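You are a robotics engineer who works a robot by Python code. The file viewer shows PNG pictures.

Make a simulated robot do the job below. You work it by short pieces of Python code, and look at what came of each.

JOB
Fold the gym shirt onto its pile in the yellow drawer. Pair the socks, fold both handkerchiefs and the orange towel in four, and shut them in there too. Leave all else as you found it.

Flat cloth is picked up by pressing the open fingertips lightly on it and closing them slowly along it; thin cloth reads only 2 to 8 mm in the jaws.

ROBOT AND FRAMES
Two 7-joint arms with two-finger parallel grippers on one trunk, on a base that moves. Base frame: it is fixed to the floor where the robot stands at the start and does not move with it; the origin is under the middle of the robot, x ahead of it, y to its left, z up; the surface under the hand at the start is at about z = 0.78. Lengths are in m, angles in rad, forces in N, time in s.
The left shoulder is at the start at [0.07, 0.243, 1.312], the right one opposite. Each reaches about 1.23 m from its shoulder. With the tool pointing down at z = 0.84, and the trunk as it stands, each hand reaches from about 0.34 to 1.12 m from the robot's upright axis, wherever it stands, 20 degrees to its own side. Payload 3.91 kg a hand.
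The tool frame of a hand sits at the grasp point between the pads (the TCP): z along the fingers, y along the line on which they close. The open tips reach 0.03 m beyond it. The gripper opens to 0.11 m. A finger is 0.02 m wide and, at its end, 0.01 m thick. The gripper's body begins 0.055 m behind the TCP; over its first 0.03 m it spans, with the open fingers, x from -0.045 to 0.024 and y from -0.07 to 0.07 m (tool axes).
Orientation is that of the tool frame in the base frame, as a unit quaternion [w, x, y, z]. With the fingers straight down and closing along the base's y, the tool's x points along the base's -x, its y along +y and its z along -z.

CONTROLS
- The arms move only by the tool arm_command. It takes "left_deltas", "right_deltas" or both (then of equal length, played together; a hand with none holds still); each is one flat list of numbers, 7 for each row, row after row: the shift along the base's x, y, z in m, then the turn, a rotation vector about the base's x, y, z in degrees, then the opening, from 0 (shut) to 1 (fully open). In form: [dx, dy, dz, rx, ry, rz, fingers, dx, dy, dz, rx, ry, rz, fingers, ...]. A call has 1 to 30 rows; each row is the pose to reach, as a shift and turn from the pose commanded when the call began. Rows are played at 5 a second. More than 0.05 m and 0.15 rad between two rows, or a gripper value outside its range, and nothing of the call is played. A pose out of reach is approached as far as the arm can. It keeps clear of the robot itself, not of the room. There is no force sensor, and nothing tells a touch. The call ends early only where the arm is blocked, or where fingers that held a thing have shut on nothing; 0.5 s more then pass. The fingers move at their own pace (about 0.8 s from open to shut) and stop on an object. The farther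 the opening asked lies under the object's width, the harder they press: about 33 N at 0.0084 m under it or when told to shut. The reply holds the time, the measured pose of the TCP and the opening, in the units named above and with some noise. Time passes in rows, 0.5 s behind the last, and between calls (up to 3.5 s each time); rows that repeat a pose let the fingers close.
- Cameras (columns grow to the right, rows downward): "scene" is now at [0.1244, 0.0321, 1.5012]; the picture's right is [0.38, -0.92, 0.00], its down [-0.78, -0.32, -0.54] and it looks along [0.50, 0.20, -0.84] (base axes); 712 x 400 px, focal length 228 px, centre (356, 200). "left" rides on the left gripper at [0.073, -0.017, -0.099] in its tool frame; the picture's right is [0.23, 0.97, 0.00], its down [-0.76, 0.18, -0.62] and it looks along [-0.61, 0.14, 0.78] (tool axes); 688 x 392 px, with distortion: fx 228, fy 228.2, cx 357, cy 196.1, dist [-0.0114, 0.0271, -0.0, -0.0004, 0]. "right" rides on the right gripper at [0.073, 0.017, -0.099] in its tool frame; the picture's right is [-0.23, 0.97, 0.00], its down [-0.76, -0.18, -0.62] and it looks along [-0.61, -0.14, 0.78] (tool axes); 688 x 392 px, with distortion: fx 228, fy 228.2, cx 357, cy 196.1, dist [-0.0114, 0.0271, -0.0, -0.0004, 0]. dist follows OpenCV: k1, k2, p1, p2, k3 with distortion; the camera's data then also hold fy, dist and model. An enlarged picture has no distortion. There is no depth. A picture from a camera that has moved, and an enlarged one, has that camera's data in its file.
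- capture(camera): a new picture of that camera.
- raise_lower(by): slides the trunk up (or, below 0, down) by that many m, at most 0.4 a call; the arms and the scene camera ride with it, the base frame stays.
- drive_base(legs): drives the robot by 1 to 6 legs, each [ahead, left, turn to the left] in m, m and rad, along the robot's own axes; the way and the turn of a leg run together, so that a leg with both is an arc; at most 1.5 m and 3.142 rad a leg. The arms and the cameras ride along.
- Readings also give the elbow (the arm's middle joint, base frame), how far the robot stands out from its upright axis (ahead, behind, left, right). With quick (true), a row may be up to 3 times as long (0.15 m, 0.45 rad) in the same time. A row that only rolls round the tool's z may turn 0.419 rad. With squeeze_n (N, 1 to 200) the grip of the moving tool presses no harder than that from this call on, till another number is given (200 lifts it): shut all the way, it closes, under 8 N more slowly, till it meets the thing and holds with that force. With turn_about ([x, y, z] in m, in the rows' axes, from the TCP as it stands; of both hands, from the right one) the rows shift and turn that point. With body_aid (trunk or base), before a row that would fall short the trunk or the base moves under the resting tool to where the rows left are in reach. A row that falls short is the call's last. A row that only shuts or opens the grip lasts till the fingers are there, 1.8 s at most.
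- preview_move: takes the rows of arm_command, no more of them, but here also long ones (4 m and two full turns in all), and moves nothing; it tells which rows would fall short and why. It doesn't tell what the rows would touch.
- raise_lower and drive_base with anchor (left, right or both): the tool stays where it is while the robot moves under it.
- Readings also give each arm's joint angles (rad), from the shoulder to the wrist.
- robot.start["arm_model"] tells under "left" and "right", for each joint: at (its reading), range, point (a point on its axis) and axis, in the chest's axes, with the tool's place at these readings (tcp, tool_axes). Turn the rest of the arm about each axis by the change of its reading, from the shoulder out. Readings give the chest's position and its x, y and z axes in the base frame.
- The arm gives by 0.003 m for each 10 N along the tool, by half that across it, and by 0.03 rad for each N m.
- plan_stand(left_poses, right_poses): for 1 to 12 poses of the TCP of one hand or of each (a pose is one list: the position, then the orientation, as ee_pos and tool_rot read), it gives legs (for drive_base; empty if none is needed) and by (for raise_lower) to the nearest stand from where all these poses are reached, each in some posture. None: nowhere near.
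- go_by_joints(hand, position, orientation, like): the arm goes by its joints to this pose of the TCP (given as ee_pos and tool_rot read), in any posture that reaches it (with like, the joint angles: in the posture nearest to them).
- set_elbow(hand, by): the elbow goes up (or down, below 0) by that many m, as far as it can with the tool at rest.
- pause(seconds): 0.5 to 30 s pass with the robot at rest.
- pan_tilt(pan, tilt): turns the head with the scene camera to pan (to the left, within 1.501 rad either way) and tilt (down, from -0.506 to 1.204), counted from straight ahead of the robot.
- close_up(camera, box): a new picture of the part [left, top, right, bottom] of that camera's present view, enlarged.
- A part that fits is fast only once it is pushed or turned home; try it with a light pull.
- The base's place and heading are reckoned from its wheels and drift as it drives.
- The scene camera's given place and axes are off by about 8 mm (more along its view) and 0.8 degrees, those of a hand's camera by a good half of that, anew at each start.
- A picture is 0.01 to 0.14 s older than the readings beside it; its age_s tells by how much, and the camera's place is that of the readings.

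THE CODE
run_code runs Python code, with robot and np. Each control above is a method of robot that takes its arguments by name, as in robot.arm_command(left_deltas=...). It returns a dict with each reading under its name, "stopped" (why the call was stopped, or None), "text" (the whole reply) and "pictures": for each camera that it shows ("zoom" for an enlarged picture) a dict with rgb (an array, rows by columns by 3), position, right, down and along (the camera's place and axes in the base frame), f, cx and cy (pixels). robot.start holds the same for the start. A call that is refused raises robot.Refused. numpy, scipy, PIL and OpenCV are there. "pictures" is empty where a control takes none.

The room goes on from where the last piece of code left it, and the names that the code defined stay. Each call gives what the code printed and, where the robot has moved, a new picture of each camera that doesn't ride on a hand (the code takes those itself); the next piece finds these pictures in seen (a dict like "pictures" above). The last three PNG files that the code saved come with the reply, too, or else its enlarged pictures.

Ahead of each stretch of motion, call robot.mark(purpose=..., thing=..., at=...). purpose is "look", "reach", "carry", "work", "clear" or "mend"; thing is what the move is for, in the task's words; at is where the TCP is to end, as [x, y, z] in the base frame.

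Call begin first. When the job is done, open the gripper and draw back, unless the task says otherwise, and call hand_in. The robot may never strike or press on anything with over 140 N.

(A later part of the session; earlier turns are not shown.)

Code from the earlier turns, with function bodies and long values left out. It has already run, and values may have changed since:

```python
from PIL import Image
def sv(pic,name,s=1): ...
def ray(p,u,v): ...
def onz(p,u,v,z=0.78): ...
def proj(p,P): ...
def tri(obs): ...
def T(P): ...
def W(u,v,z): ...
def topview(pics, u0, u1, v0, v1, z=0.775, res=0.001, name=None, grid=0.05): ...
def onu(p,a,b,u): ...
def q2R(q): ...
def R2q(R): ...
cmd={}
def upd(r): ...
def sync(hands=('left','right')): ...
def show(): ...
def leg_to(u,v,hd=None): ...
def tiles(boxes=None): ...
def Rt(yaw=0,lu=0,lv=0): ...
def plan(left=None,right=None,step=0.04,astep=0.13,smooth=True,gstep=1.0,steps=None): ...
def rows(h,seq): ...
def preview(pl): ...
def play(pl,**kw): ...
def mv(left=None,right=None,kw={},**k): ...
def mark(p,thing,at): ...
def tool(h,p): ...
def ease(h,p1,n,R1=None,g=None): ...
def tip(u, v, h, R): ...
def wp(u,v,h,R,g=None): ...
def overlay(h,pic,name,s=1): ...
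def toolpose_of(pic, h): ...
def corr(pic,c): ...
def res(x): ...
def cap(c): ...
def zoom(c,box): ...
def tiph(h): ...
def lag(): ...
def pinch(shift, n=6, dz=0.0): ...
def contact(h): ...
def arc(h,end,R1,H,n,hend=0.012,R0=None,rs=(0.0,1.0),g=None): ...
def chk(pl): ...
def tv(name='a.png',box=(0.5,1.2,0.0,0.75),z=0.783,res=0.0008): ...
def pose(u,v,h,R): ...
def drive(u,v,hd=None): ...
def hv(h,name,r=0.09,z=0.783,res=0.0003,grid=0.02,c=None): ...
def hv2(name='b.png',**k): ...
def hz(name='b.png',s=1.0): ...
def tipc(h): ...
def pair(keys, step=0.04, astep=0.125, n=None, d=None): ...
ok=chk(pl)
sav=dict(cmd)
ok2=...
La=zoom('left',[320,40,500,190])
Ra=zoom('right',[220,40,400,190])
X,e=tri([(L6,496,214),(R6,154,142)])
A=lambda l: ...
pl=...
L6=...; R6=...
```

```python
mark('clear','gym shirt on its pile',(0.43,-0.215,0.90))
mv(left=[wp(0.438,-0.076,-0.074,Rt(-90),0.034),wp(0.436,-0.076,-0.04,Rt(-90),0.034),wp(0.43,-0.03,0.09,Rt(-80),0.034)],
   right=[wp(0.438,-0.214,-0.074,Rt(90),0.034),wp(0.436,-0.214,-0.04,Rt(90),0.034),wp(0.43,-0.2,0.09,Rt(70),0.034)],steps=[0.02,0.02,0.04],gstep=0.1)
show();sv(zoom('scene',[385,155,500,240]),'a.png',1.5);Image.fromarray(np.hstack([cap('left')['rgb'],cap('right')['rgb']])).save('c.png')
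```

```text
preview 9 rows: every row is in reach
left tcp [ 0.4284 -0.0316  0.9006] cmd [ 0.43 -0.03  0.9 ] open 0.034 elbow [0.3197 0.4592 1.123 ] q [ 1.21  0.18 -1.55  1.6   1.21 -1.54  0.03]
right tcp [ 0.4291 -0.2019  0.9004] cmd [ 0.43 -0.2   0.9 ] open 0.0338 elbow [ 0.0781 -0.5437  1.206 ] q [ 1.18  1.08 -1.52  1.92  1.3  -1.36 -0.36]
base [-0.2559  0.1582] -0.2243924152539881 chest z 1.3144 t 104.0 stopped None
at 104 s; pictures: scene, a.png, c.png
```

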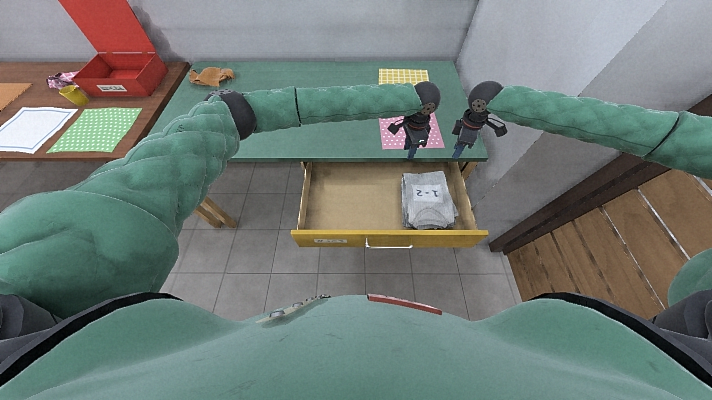

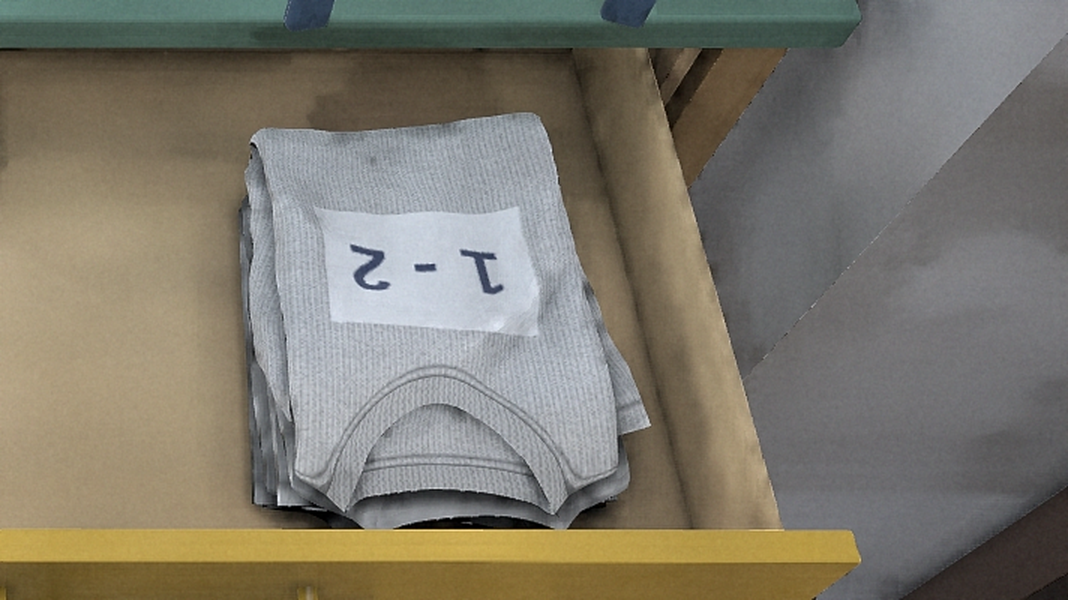

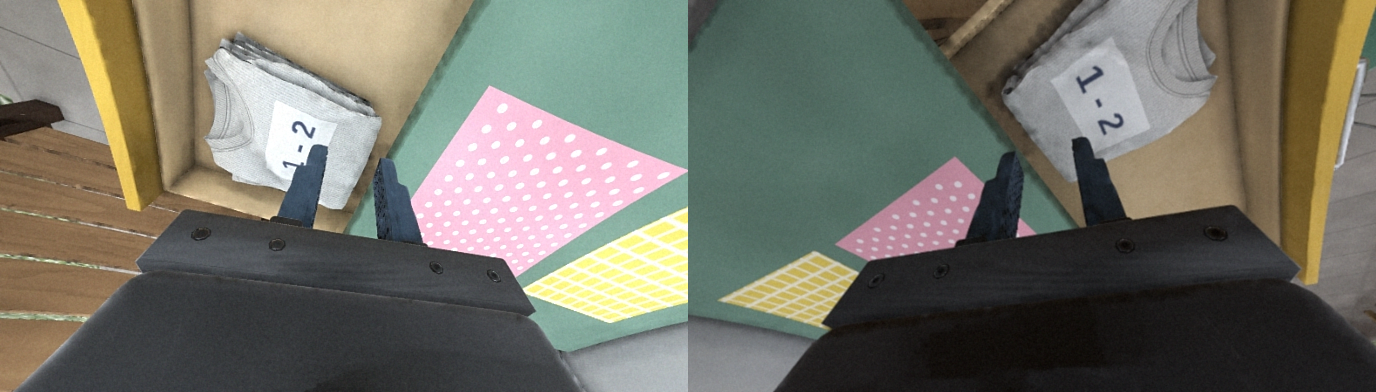

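```python
mark('reach','socks',(0.76,0.71,0.85))
drive(0.03,0.64);show()
SK=tv('a.png',box=(0.5,1.2,0.55,1.12),z=0.788,res=0.0007)
TW=zoom('scene',[250,85,370,152]);sv(TW,'b.png',1.6)
```

```text
left tcp [0.7143 0.446  0.9002] cmd [0.7143 0.446  0.9002] open 0.034 elbow [0.6026 0.9363 1.123 ] q [ 1.21  0.18 -1.55  1.6   1.21 -1.54  0.03]
right tcp [0.715  0.2758 0.8999] cmd [0.715  0.2758 0.8999] open 0.0338 elbow [ 0.3659 -0.0676  1.206 ] q [ 1.18  1.08 -1.52  1.92  1.3  -1.36 -0.36]
base [0.0287 0.6343] 0.0047907027983413964 chest z 1.3146 t 107.8 stopped None
at 108 s; pictures: scene, a.png, b.png
```

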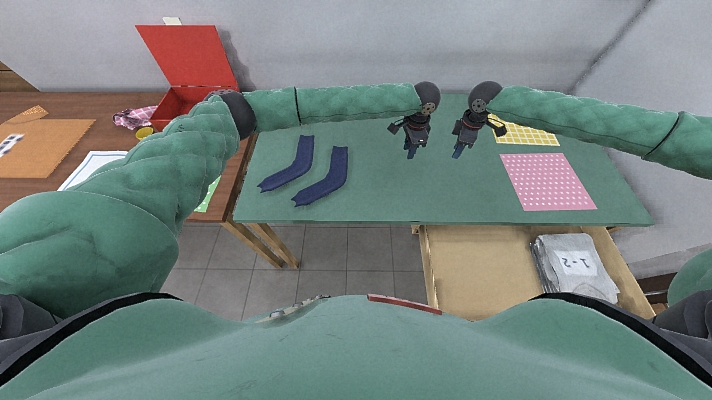

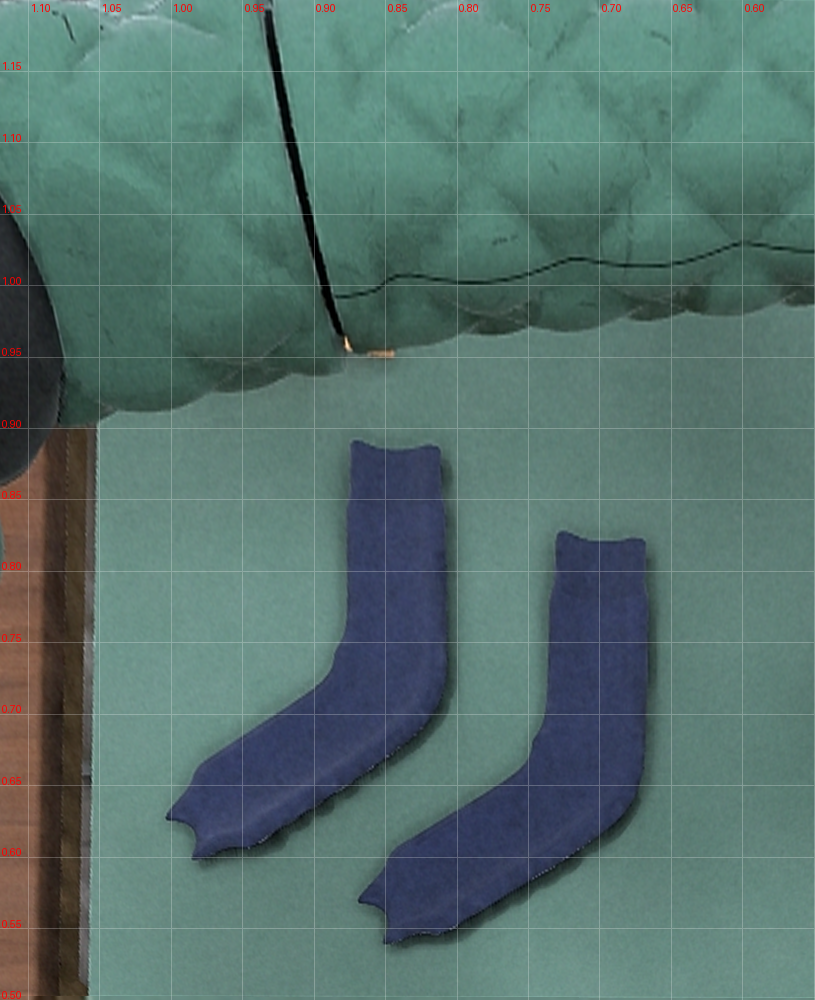

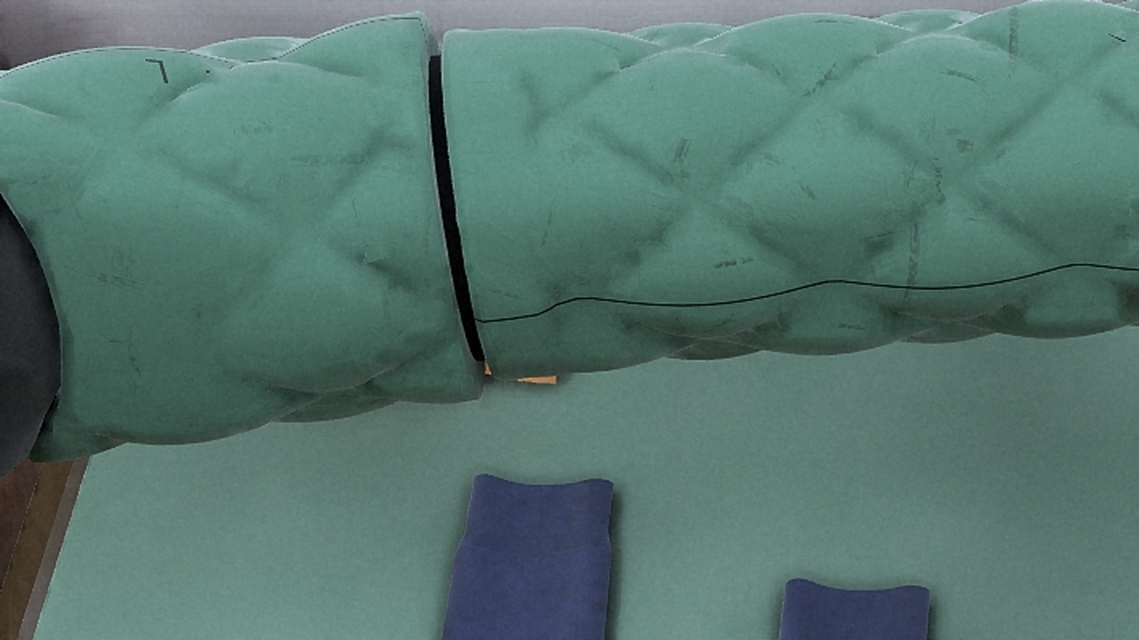

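```python
RSL=Rt(-61);RSR=Rt(0)
mark('reach','near sock',tip(0.778,0.699,0.03,RSR))
mv(left=[wp(0.62,0.70,0.08,Rt(-68),0.032),wp(0.584,0.813,0.032,RSL,0.032)],right=[wp(0.77,0.57,0.08,Rt(22),0.032),wp(0.778,0.699,0.032,RSR,0.032)],step=0.045,astep=0.14);show();lag()
hv2('b.png',z=0.789)
TW=zoom('scene',[250,85,370,152]);sv(TW,'c.png',1.6)
```

```text
preview 10 rows: every row is in reach
left tcp [0.5835 0.8131 0.8426] cmd [0.584 0.813 0.842] open 0.031 elbow [0.4177 1.2767 1.133 ] q [ 1.06  0.9  -1.59  2.16  1.07 -1.4   0.24]
right tcp [0.7774 0.6991 0.8421] cmd [0.778 0.699 0.842] open 0.0338 elbow [0.5644 0.2455 1.077 ] q [ 1.09  0.34 -1.45  1.56  1.12 -1.52  1.21]
base [0.0285 0.6341] 0.0047907027983413964 chest z 1.3138 t 110.4 stopped None
left tip z 0.8126 lag [-0.5067  0.0876  0.6   ] open 0.031
right tip z 0.8120 lag [-0.6356  0.0957  0.1   ] open 0.0338
at 110 s; pictures: scene, b.png, c.png
```

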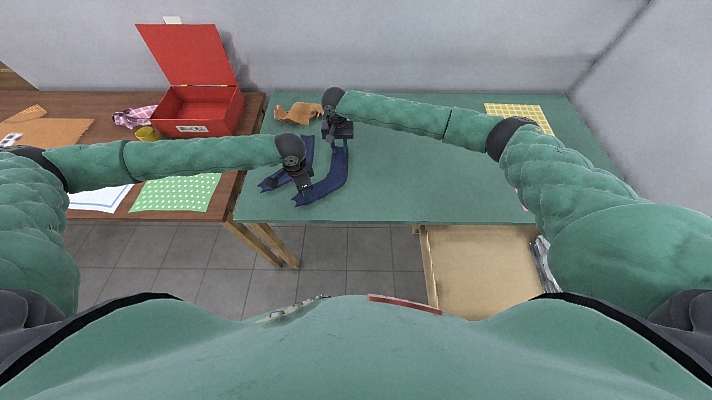

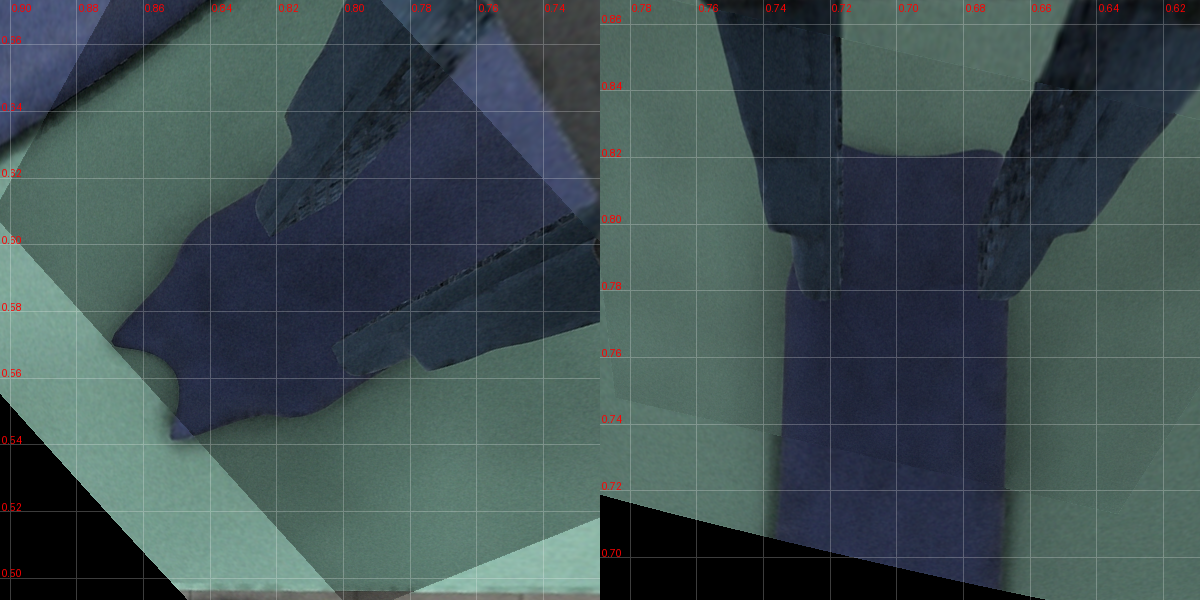

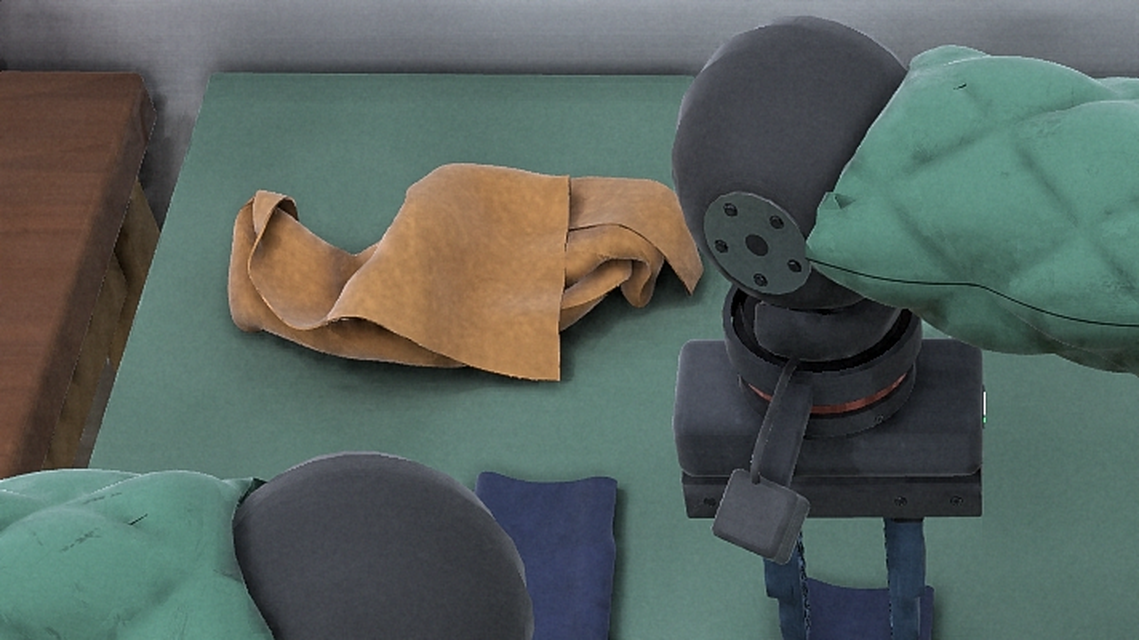

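```python
mark('reach','near sock',tip(0.778,0.700,0.002,RSR))
mv(left=[wp(0.585,0.814,0.012,RSL),wp(0.585,0.814,0.0015,RSL)],right=[wp(0.778,0.700,0.012,RSR),wp(0.778,0.700,0.0015,RSR)],steps=[0.015,0.006]);lag()
mark('work','pinch the sock',tip(0.778,0.700,0.002,RSR))
pinch({'left':(0,0),'right':(0,0)},n=5);lag();hz('b.png');tv('a.png',box=(0.5,1.0,0.6,1.08),z=0.788,res=0.0007)
```

```text
preview 4 rows: every row is in reach
left tip z 0.7828 lag [-0.6007  1.2016  1.3   ] open 0.031
right tip z 0.7824 lag [-0.3729  0.7239  1.    ] open 0.0318
left tip z 0.7827 lag [-0.2724  0.9521  1.3   ] open 0.003
right tip z 0.7824 lag [-0.281   1.4461  1.    ] open 0.003
at 115 s; pictures: scene, b.png, a.png
```

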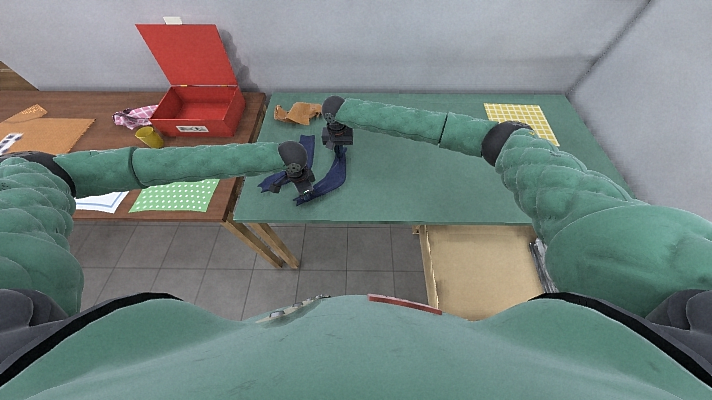

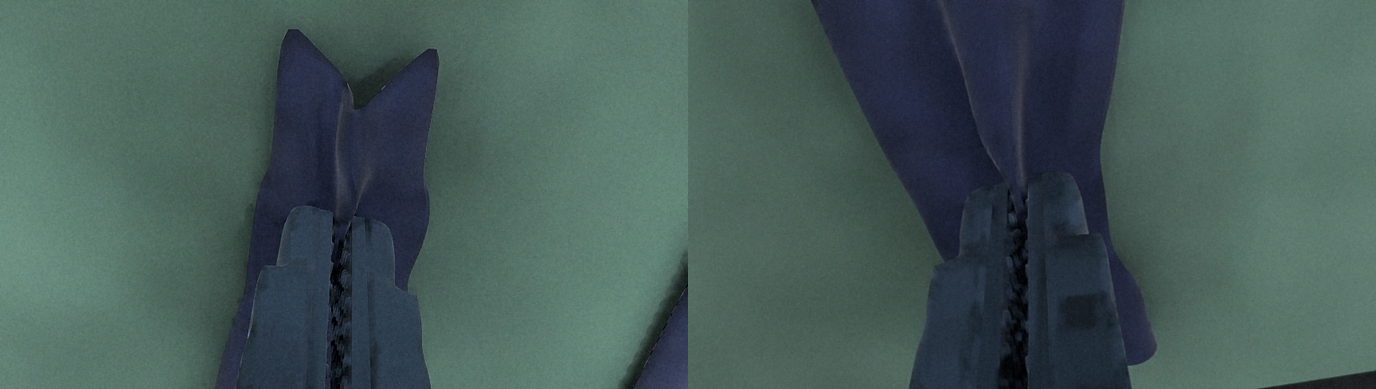

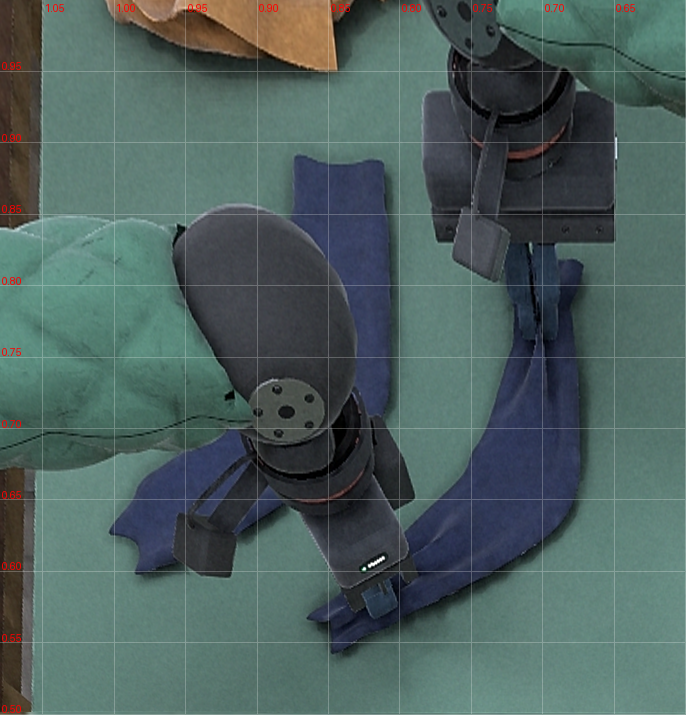

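```python
pl=plan(left=[wp(0.595,0.835,0.05,RSL),wp(0.618,0.89,0.075,RSL),wp(0.644,0.950,0.022,Rt(-60))],right=[wp(0.788,0.722,0.05,RSR),wp(0.813,0.78,0.075,RSR),wp(0.842,0.843,0.022,Rt(1))],step=0.022)
if chk(pl):
    mark('carry','sock onto its mate',tip(0.842,0.843,0.022,RSR));play(pl);lag()
    tv('a.png',box=(0.5,1.0,0.6,1.08),z=0.792,res=0.0007);Image.fromarray(np.hstack([cap('left')['rgb'],cap('right')['rgb']])).save('c.png')
```

```text
left max step 0.026115640133522883 0.00418703001158487
right max step 0.026626353836540897 0.004187030011584703
preview 10 rows: every row is in reach
left tip z 0.8018 lag [-0.6013  0.8266 -0.2   ] open 0.003
right tip z 0.8023 lag [0.0626 0.7019 0.3   ] open 0.003
at 118 s; pictures: scene, a.png, c.png
```

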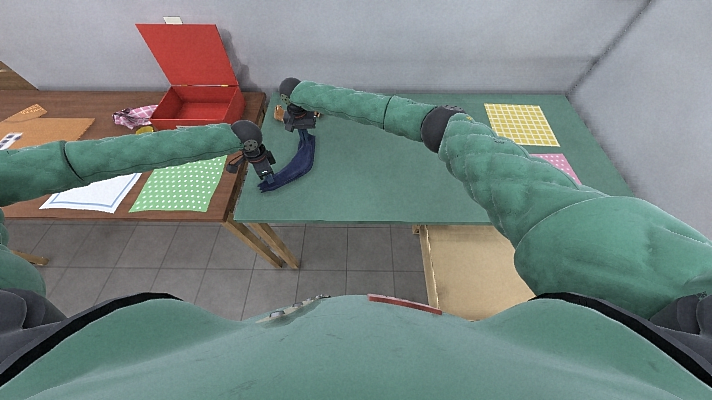

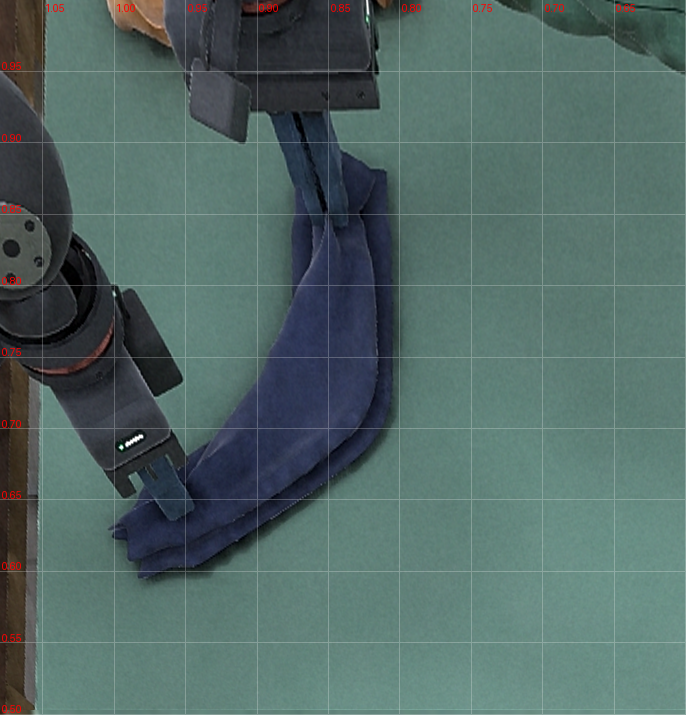

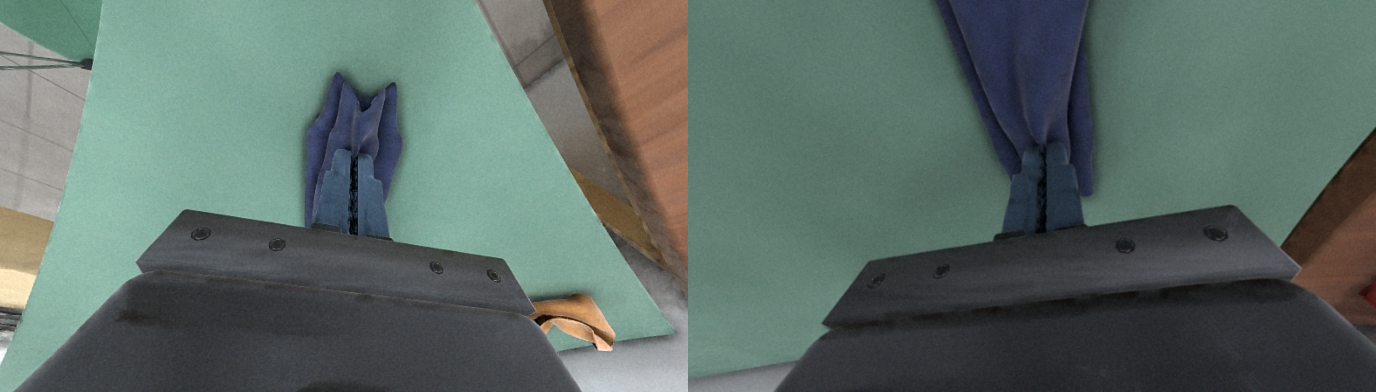

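```python
mark('clear','paired socks',tip(0.84,0.84,0.05,RSR))
RH=Rt(59)
mv(left=[wp(0.642,0.947,0.010,Rt(-60)),wp(0.642,0.947,0.009,Rt(-60),0.032),wp(0.642,0.947,0.04,Rt(-60),0.032)],
   right=[wp(0.840,0.840,0.010,Rt(1)),wp(0.840,0.840,0.009,Rt(1),0.032),wp(0.840,0.840,0.04,Rt(1),0.032)],steps=[0.012,0.02,0.025],gstep=0.1,smooth=False)
mark('reach','paired socks',tip(0.713,0.855,0.04,RH))
mv(left=[wp(0.62,1.02,0.10,Rt(-65),0.032),wp(0.58,1.08,0.12,Rt(-70),0.032)],right=[wp(0.78,0.845,0.06,Rt(30),0.05),wp(0.713,0.855,0.04,RH,0.062)]);show()
hv('right','b.png',z=0.795,r=0.12,res=0.0004);tv('a.png',box=(0.5,1.0,0.6,1.08),z=0.792,res=0.0007)
```

```text
preview 7 rows: every row is in reach
preview 8 rows: every row is in reach
left tcp [0.5797 1.0795 0.9303] cmd [0.58 1.08 0.93] open 0.032 elbow [0.2191 1.4021 1.259 ] q [ 1.14  1.39 -1.51  2.18  1.28 -1.31 -0.4 ]
right tcp [0.7124 0.8542 0.8503] cmd [0.713 0.855 0.85 ] open 0.0616 elbow [0.598  0.3671 1.104 ] q [ 1.18  0.11 -1.6   1.51  1.18 -1.48  0.39]
base [0.0285 0.6341] 0.0047907027983413964 chest z 1.3141 t 128.0 stopped None
at 128 s; pictures: scene, b.png, a.png
```

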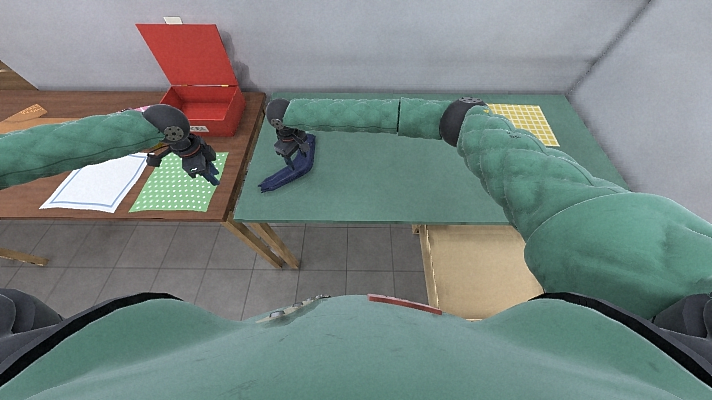

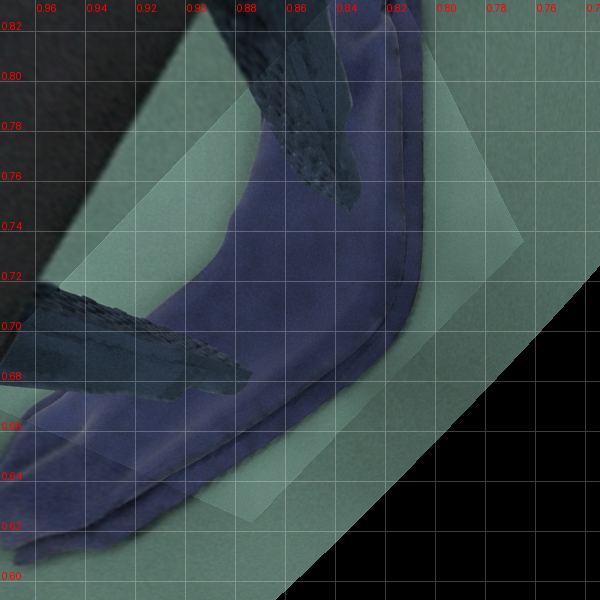

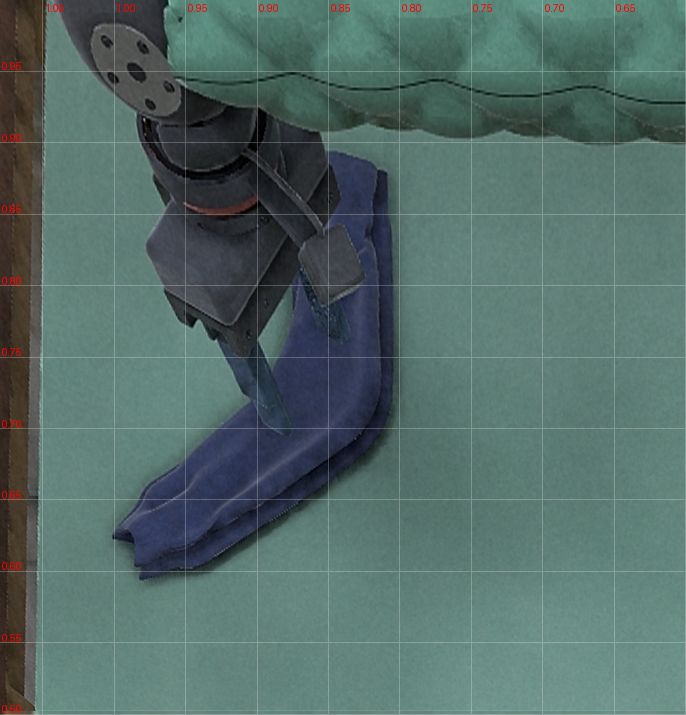

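```python
mark('reach','paired socks',tip(0.714,0.852,0.003,RH))
mv(right=[wp(0.714,0.852,0.015,RH),wp(0.714,0.852,0.0028,RH)],steps=[0.018,0.007]);lag()
mark('work','pinch the paired socks',tip(0.714,0.852,0.003,RH))
pinch({'right':(0,0)},n=8);lag();sv(zoom('right',[240,60,480,220]),'b.png',1.4);tv('a.png',box=(0.5,1.0,0.6,1.08),z=0.792,res=0.0007)
```

```text
preview 4 rows: every row is in reach
left tip z 0.9002 lag [-0.4788 -0.5047  0.3   ] open 0.032
right tip z 0.7845 lag [-1.0376 -0.0751  1.8   ] open 0.0616
left tip z 0.9000 lag [-0.3869 -0.5441  0.1   ] open 0.032
right tip z 0.7844 lag [-0.9063 -0.0226  1.7   ] open 0.0075
at 132 s; pictures: scene, b.png, a.png
```

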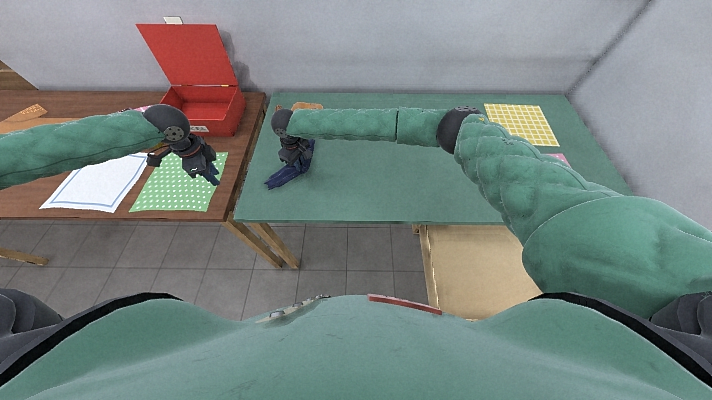

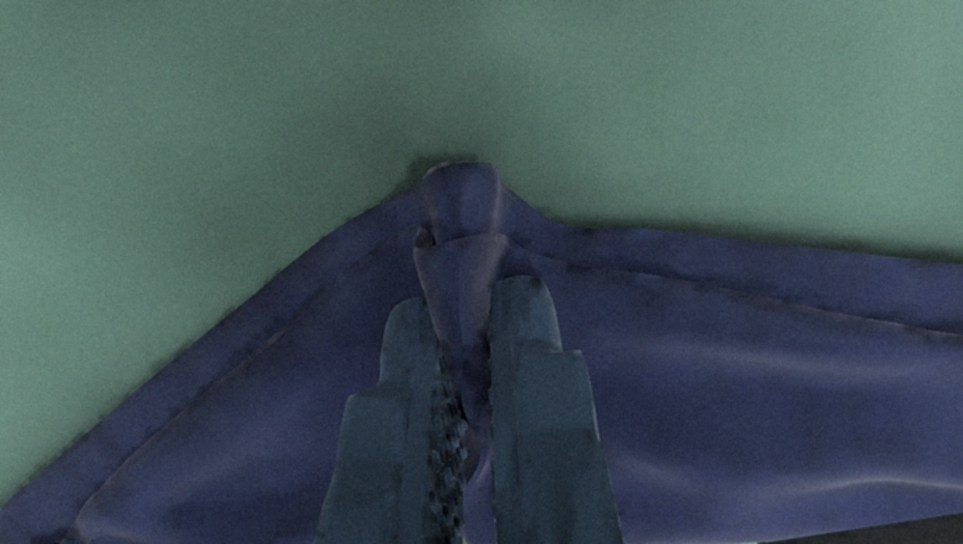

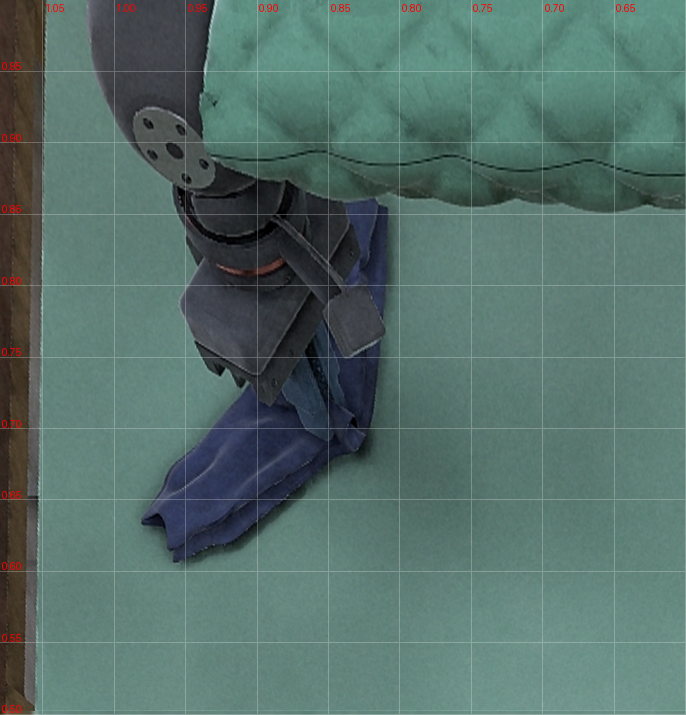

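```python
pl=plan(right=[wp(0.718,0.855,0.09,RH),wp(0.70,0.78,0.18,Rt(50)),wp(0.56,0.42,0.18,Rt(10,0,15)),wp(0.43,0.30,0.155,Rt(0,0,22))],step=0.04)
if chk(pl):
    mark('carry','paired socks',tip(0.43,0.30,0.155,Rt(0,0,22)));play(pl);show();lag()
    sc=cap('scene');q=proj(sc,W(0.43,0.3,0.85))[0];sv(zoom('scene',[q[0]-100,q[1]-60,q[0]+100,q[1]+70]),'a.png',1.4);R7=cap('right');sv(R7,'b.png',1.4)
```

```text
right max step 0.046476994576042936 0.07413929416334875
preview 20 rows: every row is in reach
left tcp [0.5797 1.0784 0.9305] cmd [0.58 1.08 0.93] open 0.032 elbow [0.2209 1.4013 1.259 ] q [ 1.13  1.39 -1.51  2.17  1.28 -1.31 -0.4 ]
right tcp [0.429  0.289  0.9632] cmd [0.43   0.2888 0.9628] open 0.007 elbow [ 0.1275 -0.1493  1.299 ] q [ 0.82  1.58 -1.31  2.48  1.44 -0.97  0.85]
base [0.0285 0.6341] 0.0047907027983413964 chest z 1.3151 t 136.9 stopped None
left tip z 0.9004 lag [-0.2818 -1.5683  0.5   ] open 0.032
right tip z 0.9329 lag [-0.9754  0.1937  0.3845] open 0.007
at 139 s; pictures: scene, a.png, b.png
```

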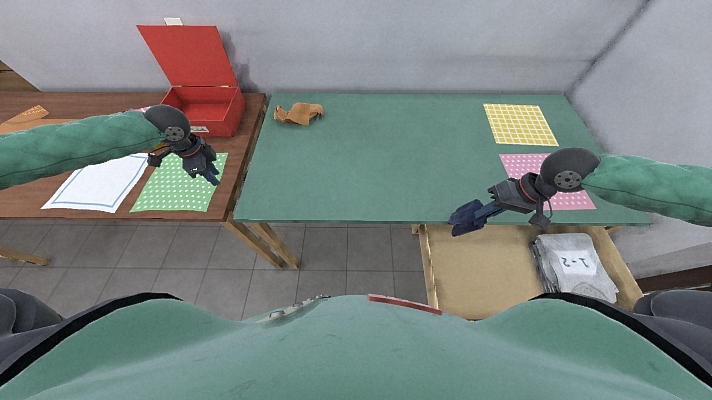

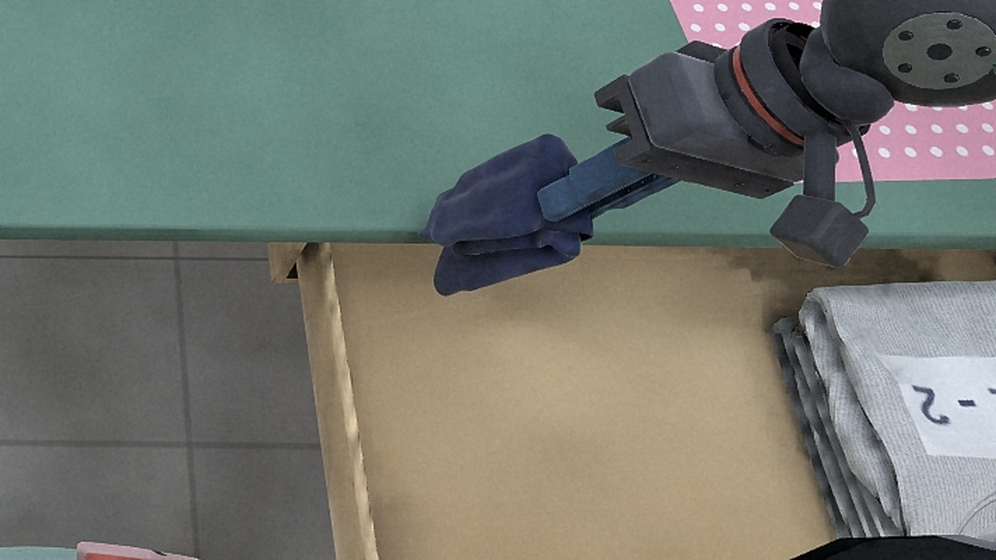

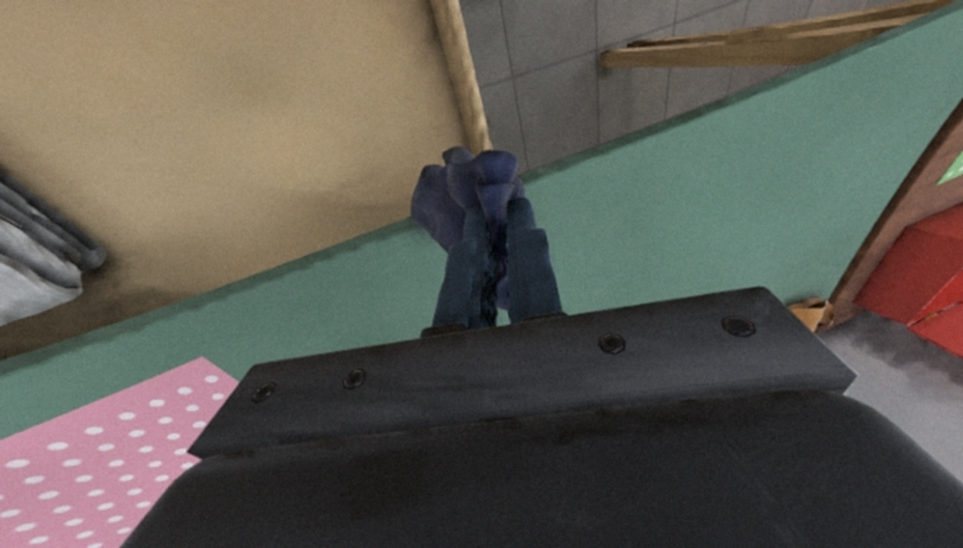

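```python
Rk=Rt(0,0,25)
pl=plan(right=[wp(0.395,0.275,0.13,Rk),wp(0.385,0.29,0.05,Rk),wp(0.385,0.305,0.0,Rk)],step=0.03)
if chk(pl):
    mark('carry','paired socks',tip(0.385,0.305,0.0,Rk));play(pl);show()
    Z7=zoom('scene',[410,205,560,300]);sv(Z7,'a.png',1.5);R7=cap('right');sv(R7,'b.png',1.4)
```

```text
right max step 0.03182336510665104 0.027240610629688272
preview 7 rows: every row is in reach
left tcp [0.5796 1.0786 0.9306] cmd [0.58 1.08 0.93] open 0.032 elbow [0.2209 1.4013 1.259 ] q [ 1.13  1.39 -1.51  2.17  1.28 -1.31 -0.4 ]
right tcp [0.3849 0.2926 0.8082] cmd [0.385  0.2923 0.8072] open 0.007 elbow [ 0.1518 -0.1434  1.244 ] q [ 0.61  1.48 -1.47  2.34  1.17 -0.71  0.84]
base [0.0285 0.6341] 0.0047907027983413964 chest z 1.3151 t 141.4 stopped None
at 143 s; pictures: scene, a.png, b.png
```

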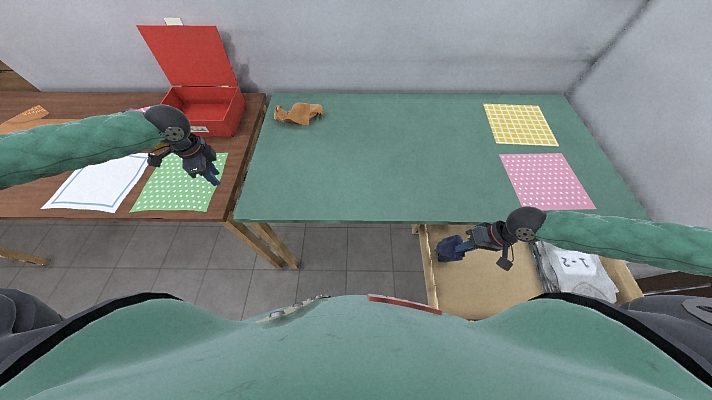

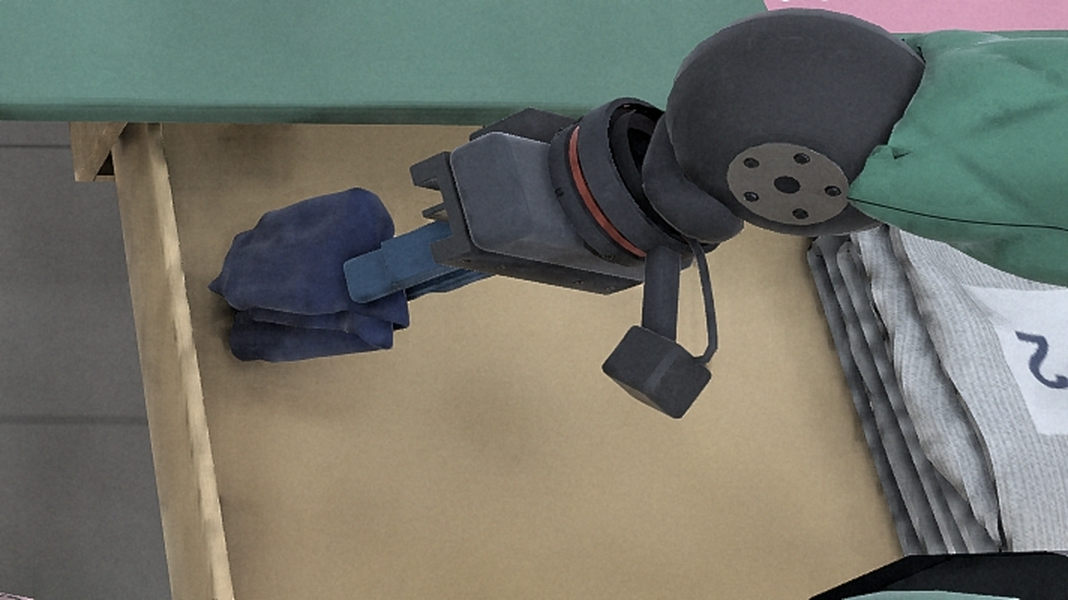

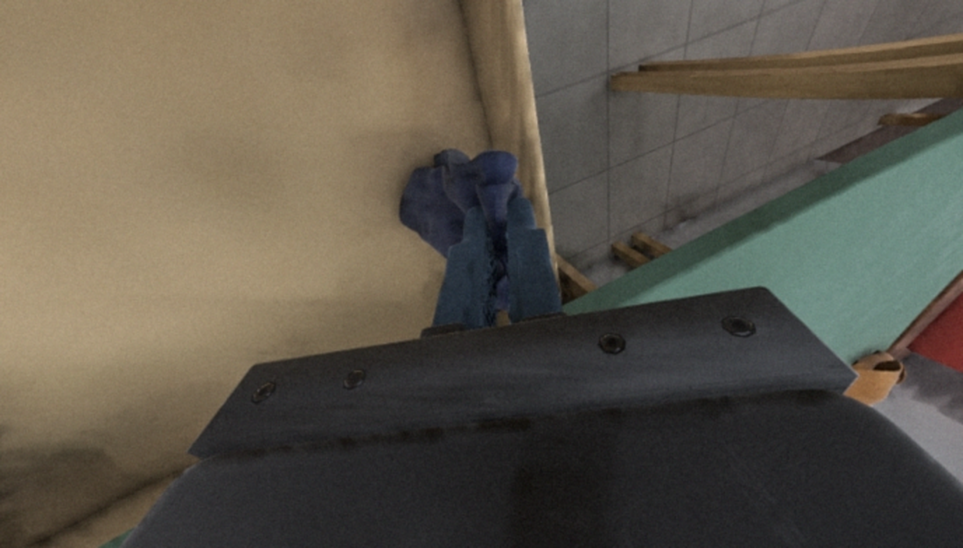

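```python
pl=plan(right=[wp(0.395,0.295,-0.02,Rk),wp(0.41,0.245,-0.075,Rt(0,0,32)),wp(0.415,0.185,-0.122,Rt(0,0,40))],step=0.02)
if chk(pl):
    mark('carry','paired socks',tip(0.415,0.185,-0.122,Rt(0,0,40)));play(pl);show();lag()
    Z7=zoom('scene',[410,205,560,300]);sv(Z7,'a.png',1.5);R7=cap('right');sv(R7,'b.png',1.4)
```

```text
right max step 0.018877715371966537 0.03194153762702339
preview 10 rows: every row is in reach
left tcp [0.5795 1.0784 0.9307] cmd [0.58 1.08 0.93] open 0.032 elbow [0.22   1.4017 1.258 ] q [ 1.13  1.39 -1.51  2.17  1.29 -1.31 -0.4 ]
right tcp [0.4153 0.1658 0.6819] cmd [0.415  0.1657 0.681 ] open 0.0068 elbow [ 0.1569 -0.1391  1.216 ] q [ 0.53  1.43 -1.52  1.88  2.18 -0.54 -0.3 ]
base [0.0285 0.6341] 0.0047907027983413964 chest z 1.3141 t 145.4 stopped None
left tip z 0.9006 lag [-0.5051 -1.5814  0.7   ] open 0.032
right tip z 0.6548 lag [0.3001 0.0872 0.9187] open 0.0068
at 145 s; pictures: scene, a.png, b.png
```

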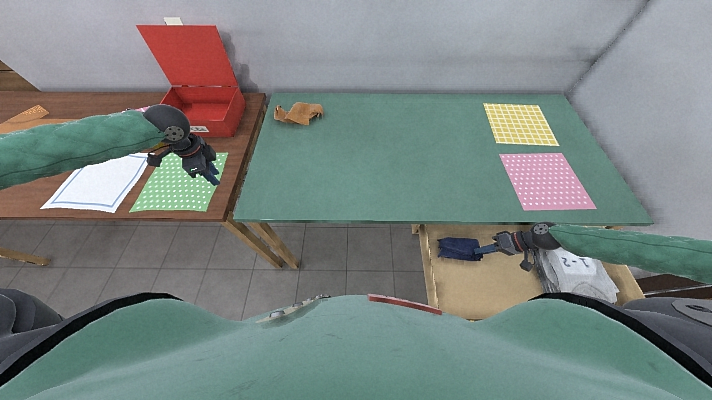

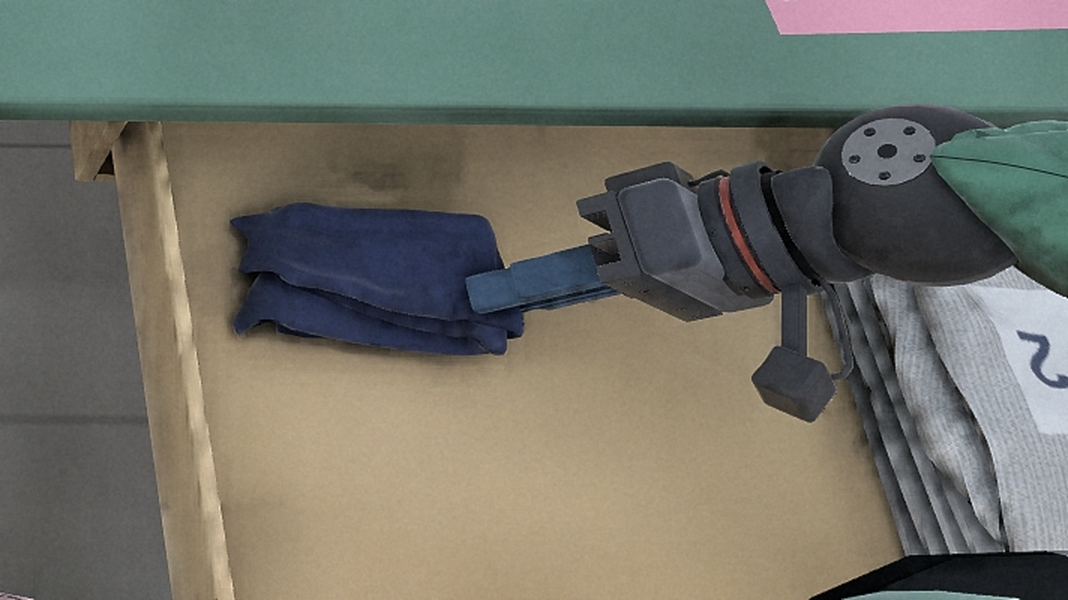

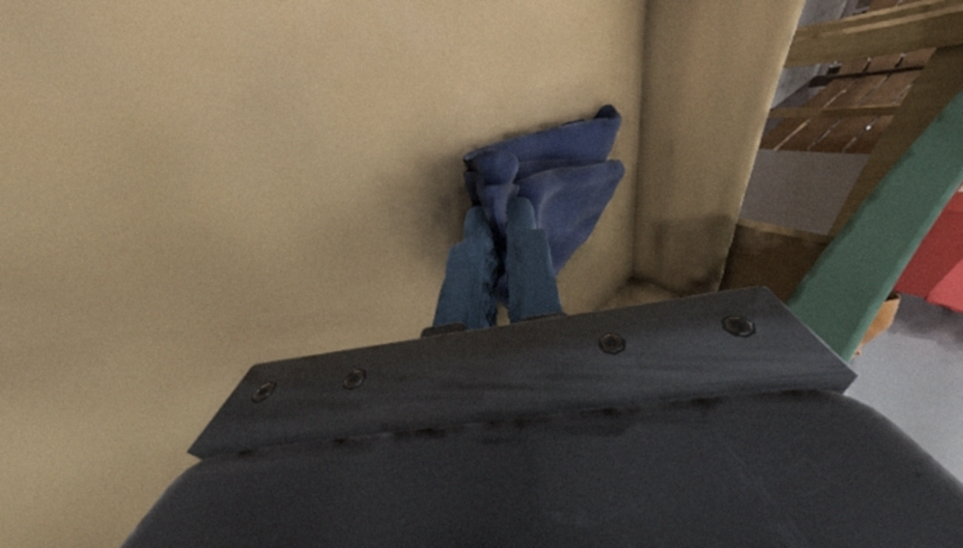

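```python
mark('clear','paired socks',tip(0.46,0.17,0.07,Rt(40)))
mv(right=[wp(0.415,0.183,-0.120,Rt(0,0,40),0.034),wp(0.41,0.145,-0.085,Rt(0,0,38),0.034),wp(0.41,0.13,0.0,Rt(10,0,22),0.034),wp(0.47,0.16,0.08,Rt(45,0,5),0.034)],
   left=[(None,None,None),wp(0.58,1.06,0.12,Rt(-72)),wp(0.59,0.95,0.11,Rt(-80)),wp(0.62,0.78,0.10,Rt(-90))],steps=[0.02,0.025,0.04,0.045],gstep=0.1)
Z8=zoom('scene',[410,205,560,300]);sv(Z8,'a.png',1.5)
X,e=tri([(R7,609/1.4,104/1.4),(Z7,233/1.5,333/1.5)]);print('sock corner',T(X),e)
mark('reach','pink handkerchief',(0.67,-0.19,0.84))
drive(-0.08,0.34);show()
tv('b.png',box=(0.45,1.2,-0.35,0.3),z=0.781,res=0.0008)
```

```text
preview 14 rows: every row is in reach
sock corner [0.4052 0.3208 0.6184] [np.float64(0.0006833703204844704), np.float64(0.0006833703204844115)]
left tcp [0.5122 0.4836 0.9098] cmd [0.5122 0.4836 0.9098] open 0.032 elbow [0.3501 0.9564 1.159 ] q [ 1.16  0.83 -1.55  2.13  1.19 -1.48 -0.26]
right tcp [ 0.3641 -0.1369  0.89  ] cmd [ 0.3641 -0.1369  0.89  ] open 0.0338 elbow [ 0.0181 -0.4451  1.296 ] q [ 0.69  1.58 -1.25  2.28  1.25 -1.09 -0.03]
base [-0.0776  0.3359] -0.05250507671474098 chest z 1.3147 t 152.2 stopped None
at 152 s; pictures: scene, a.png, b.png
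```

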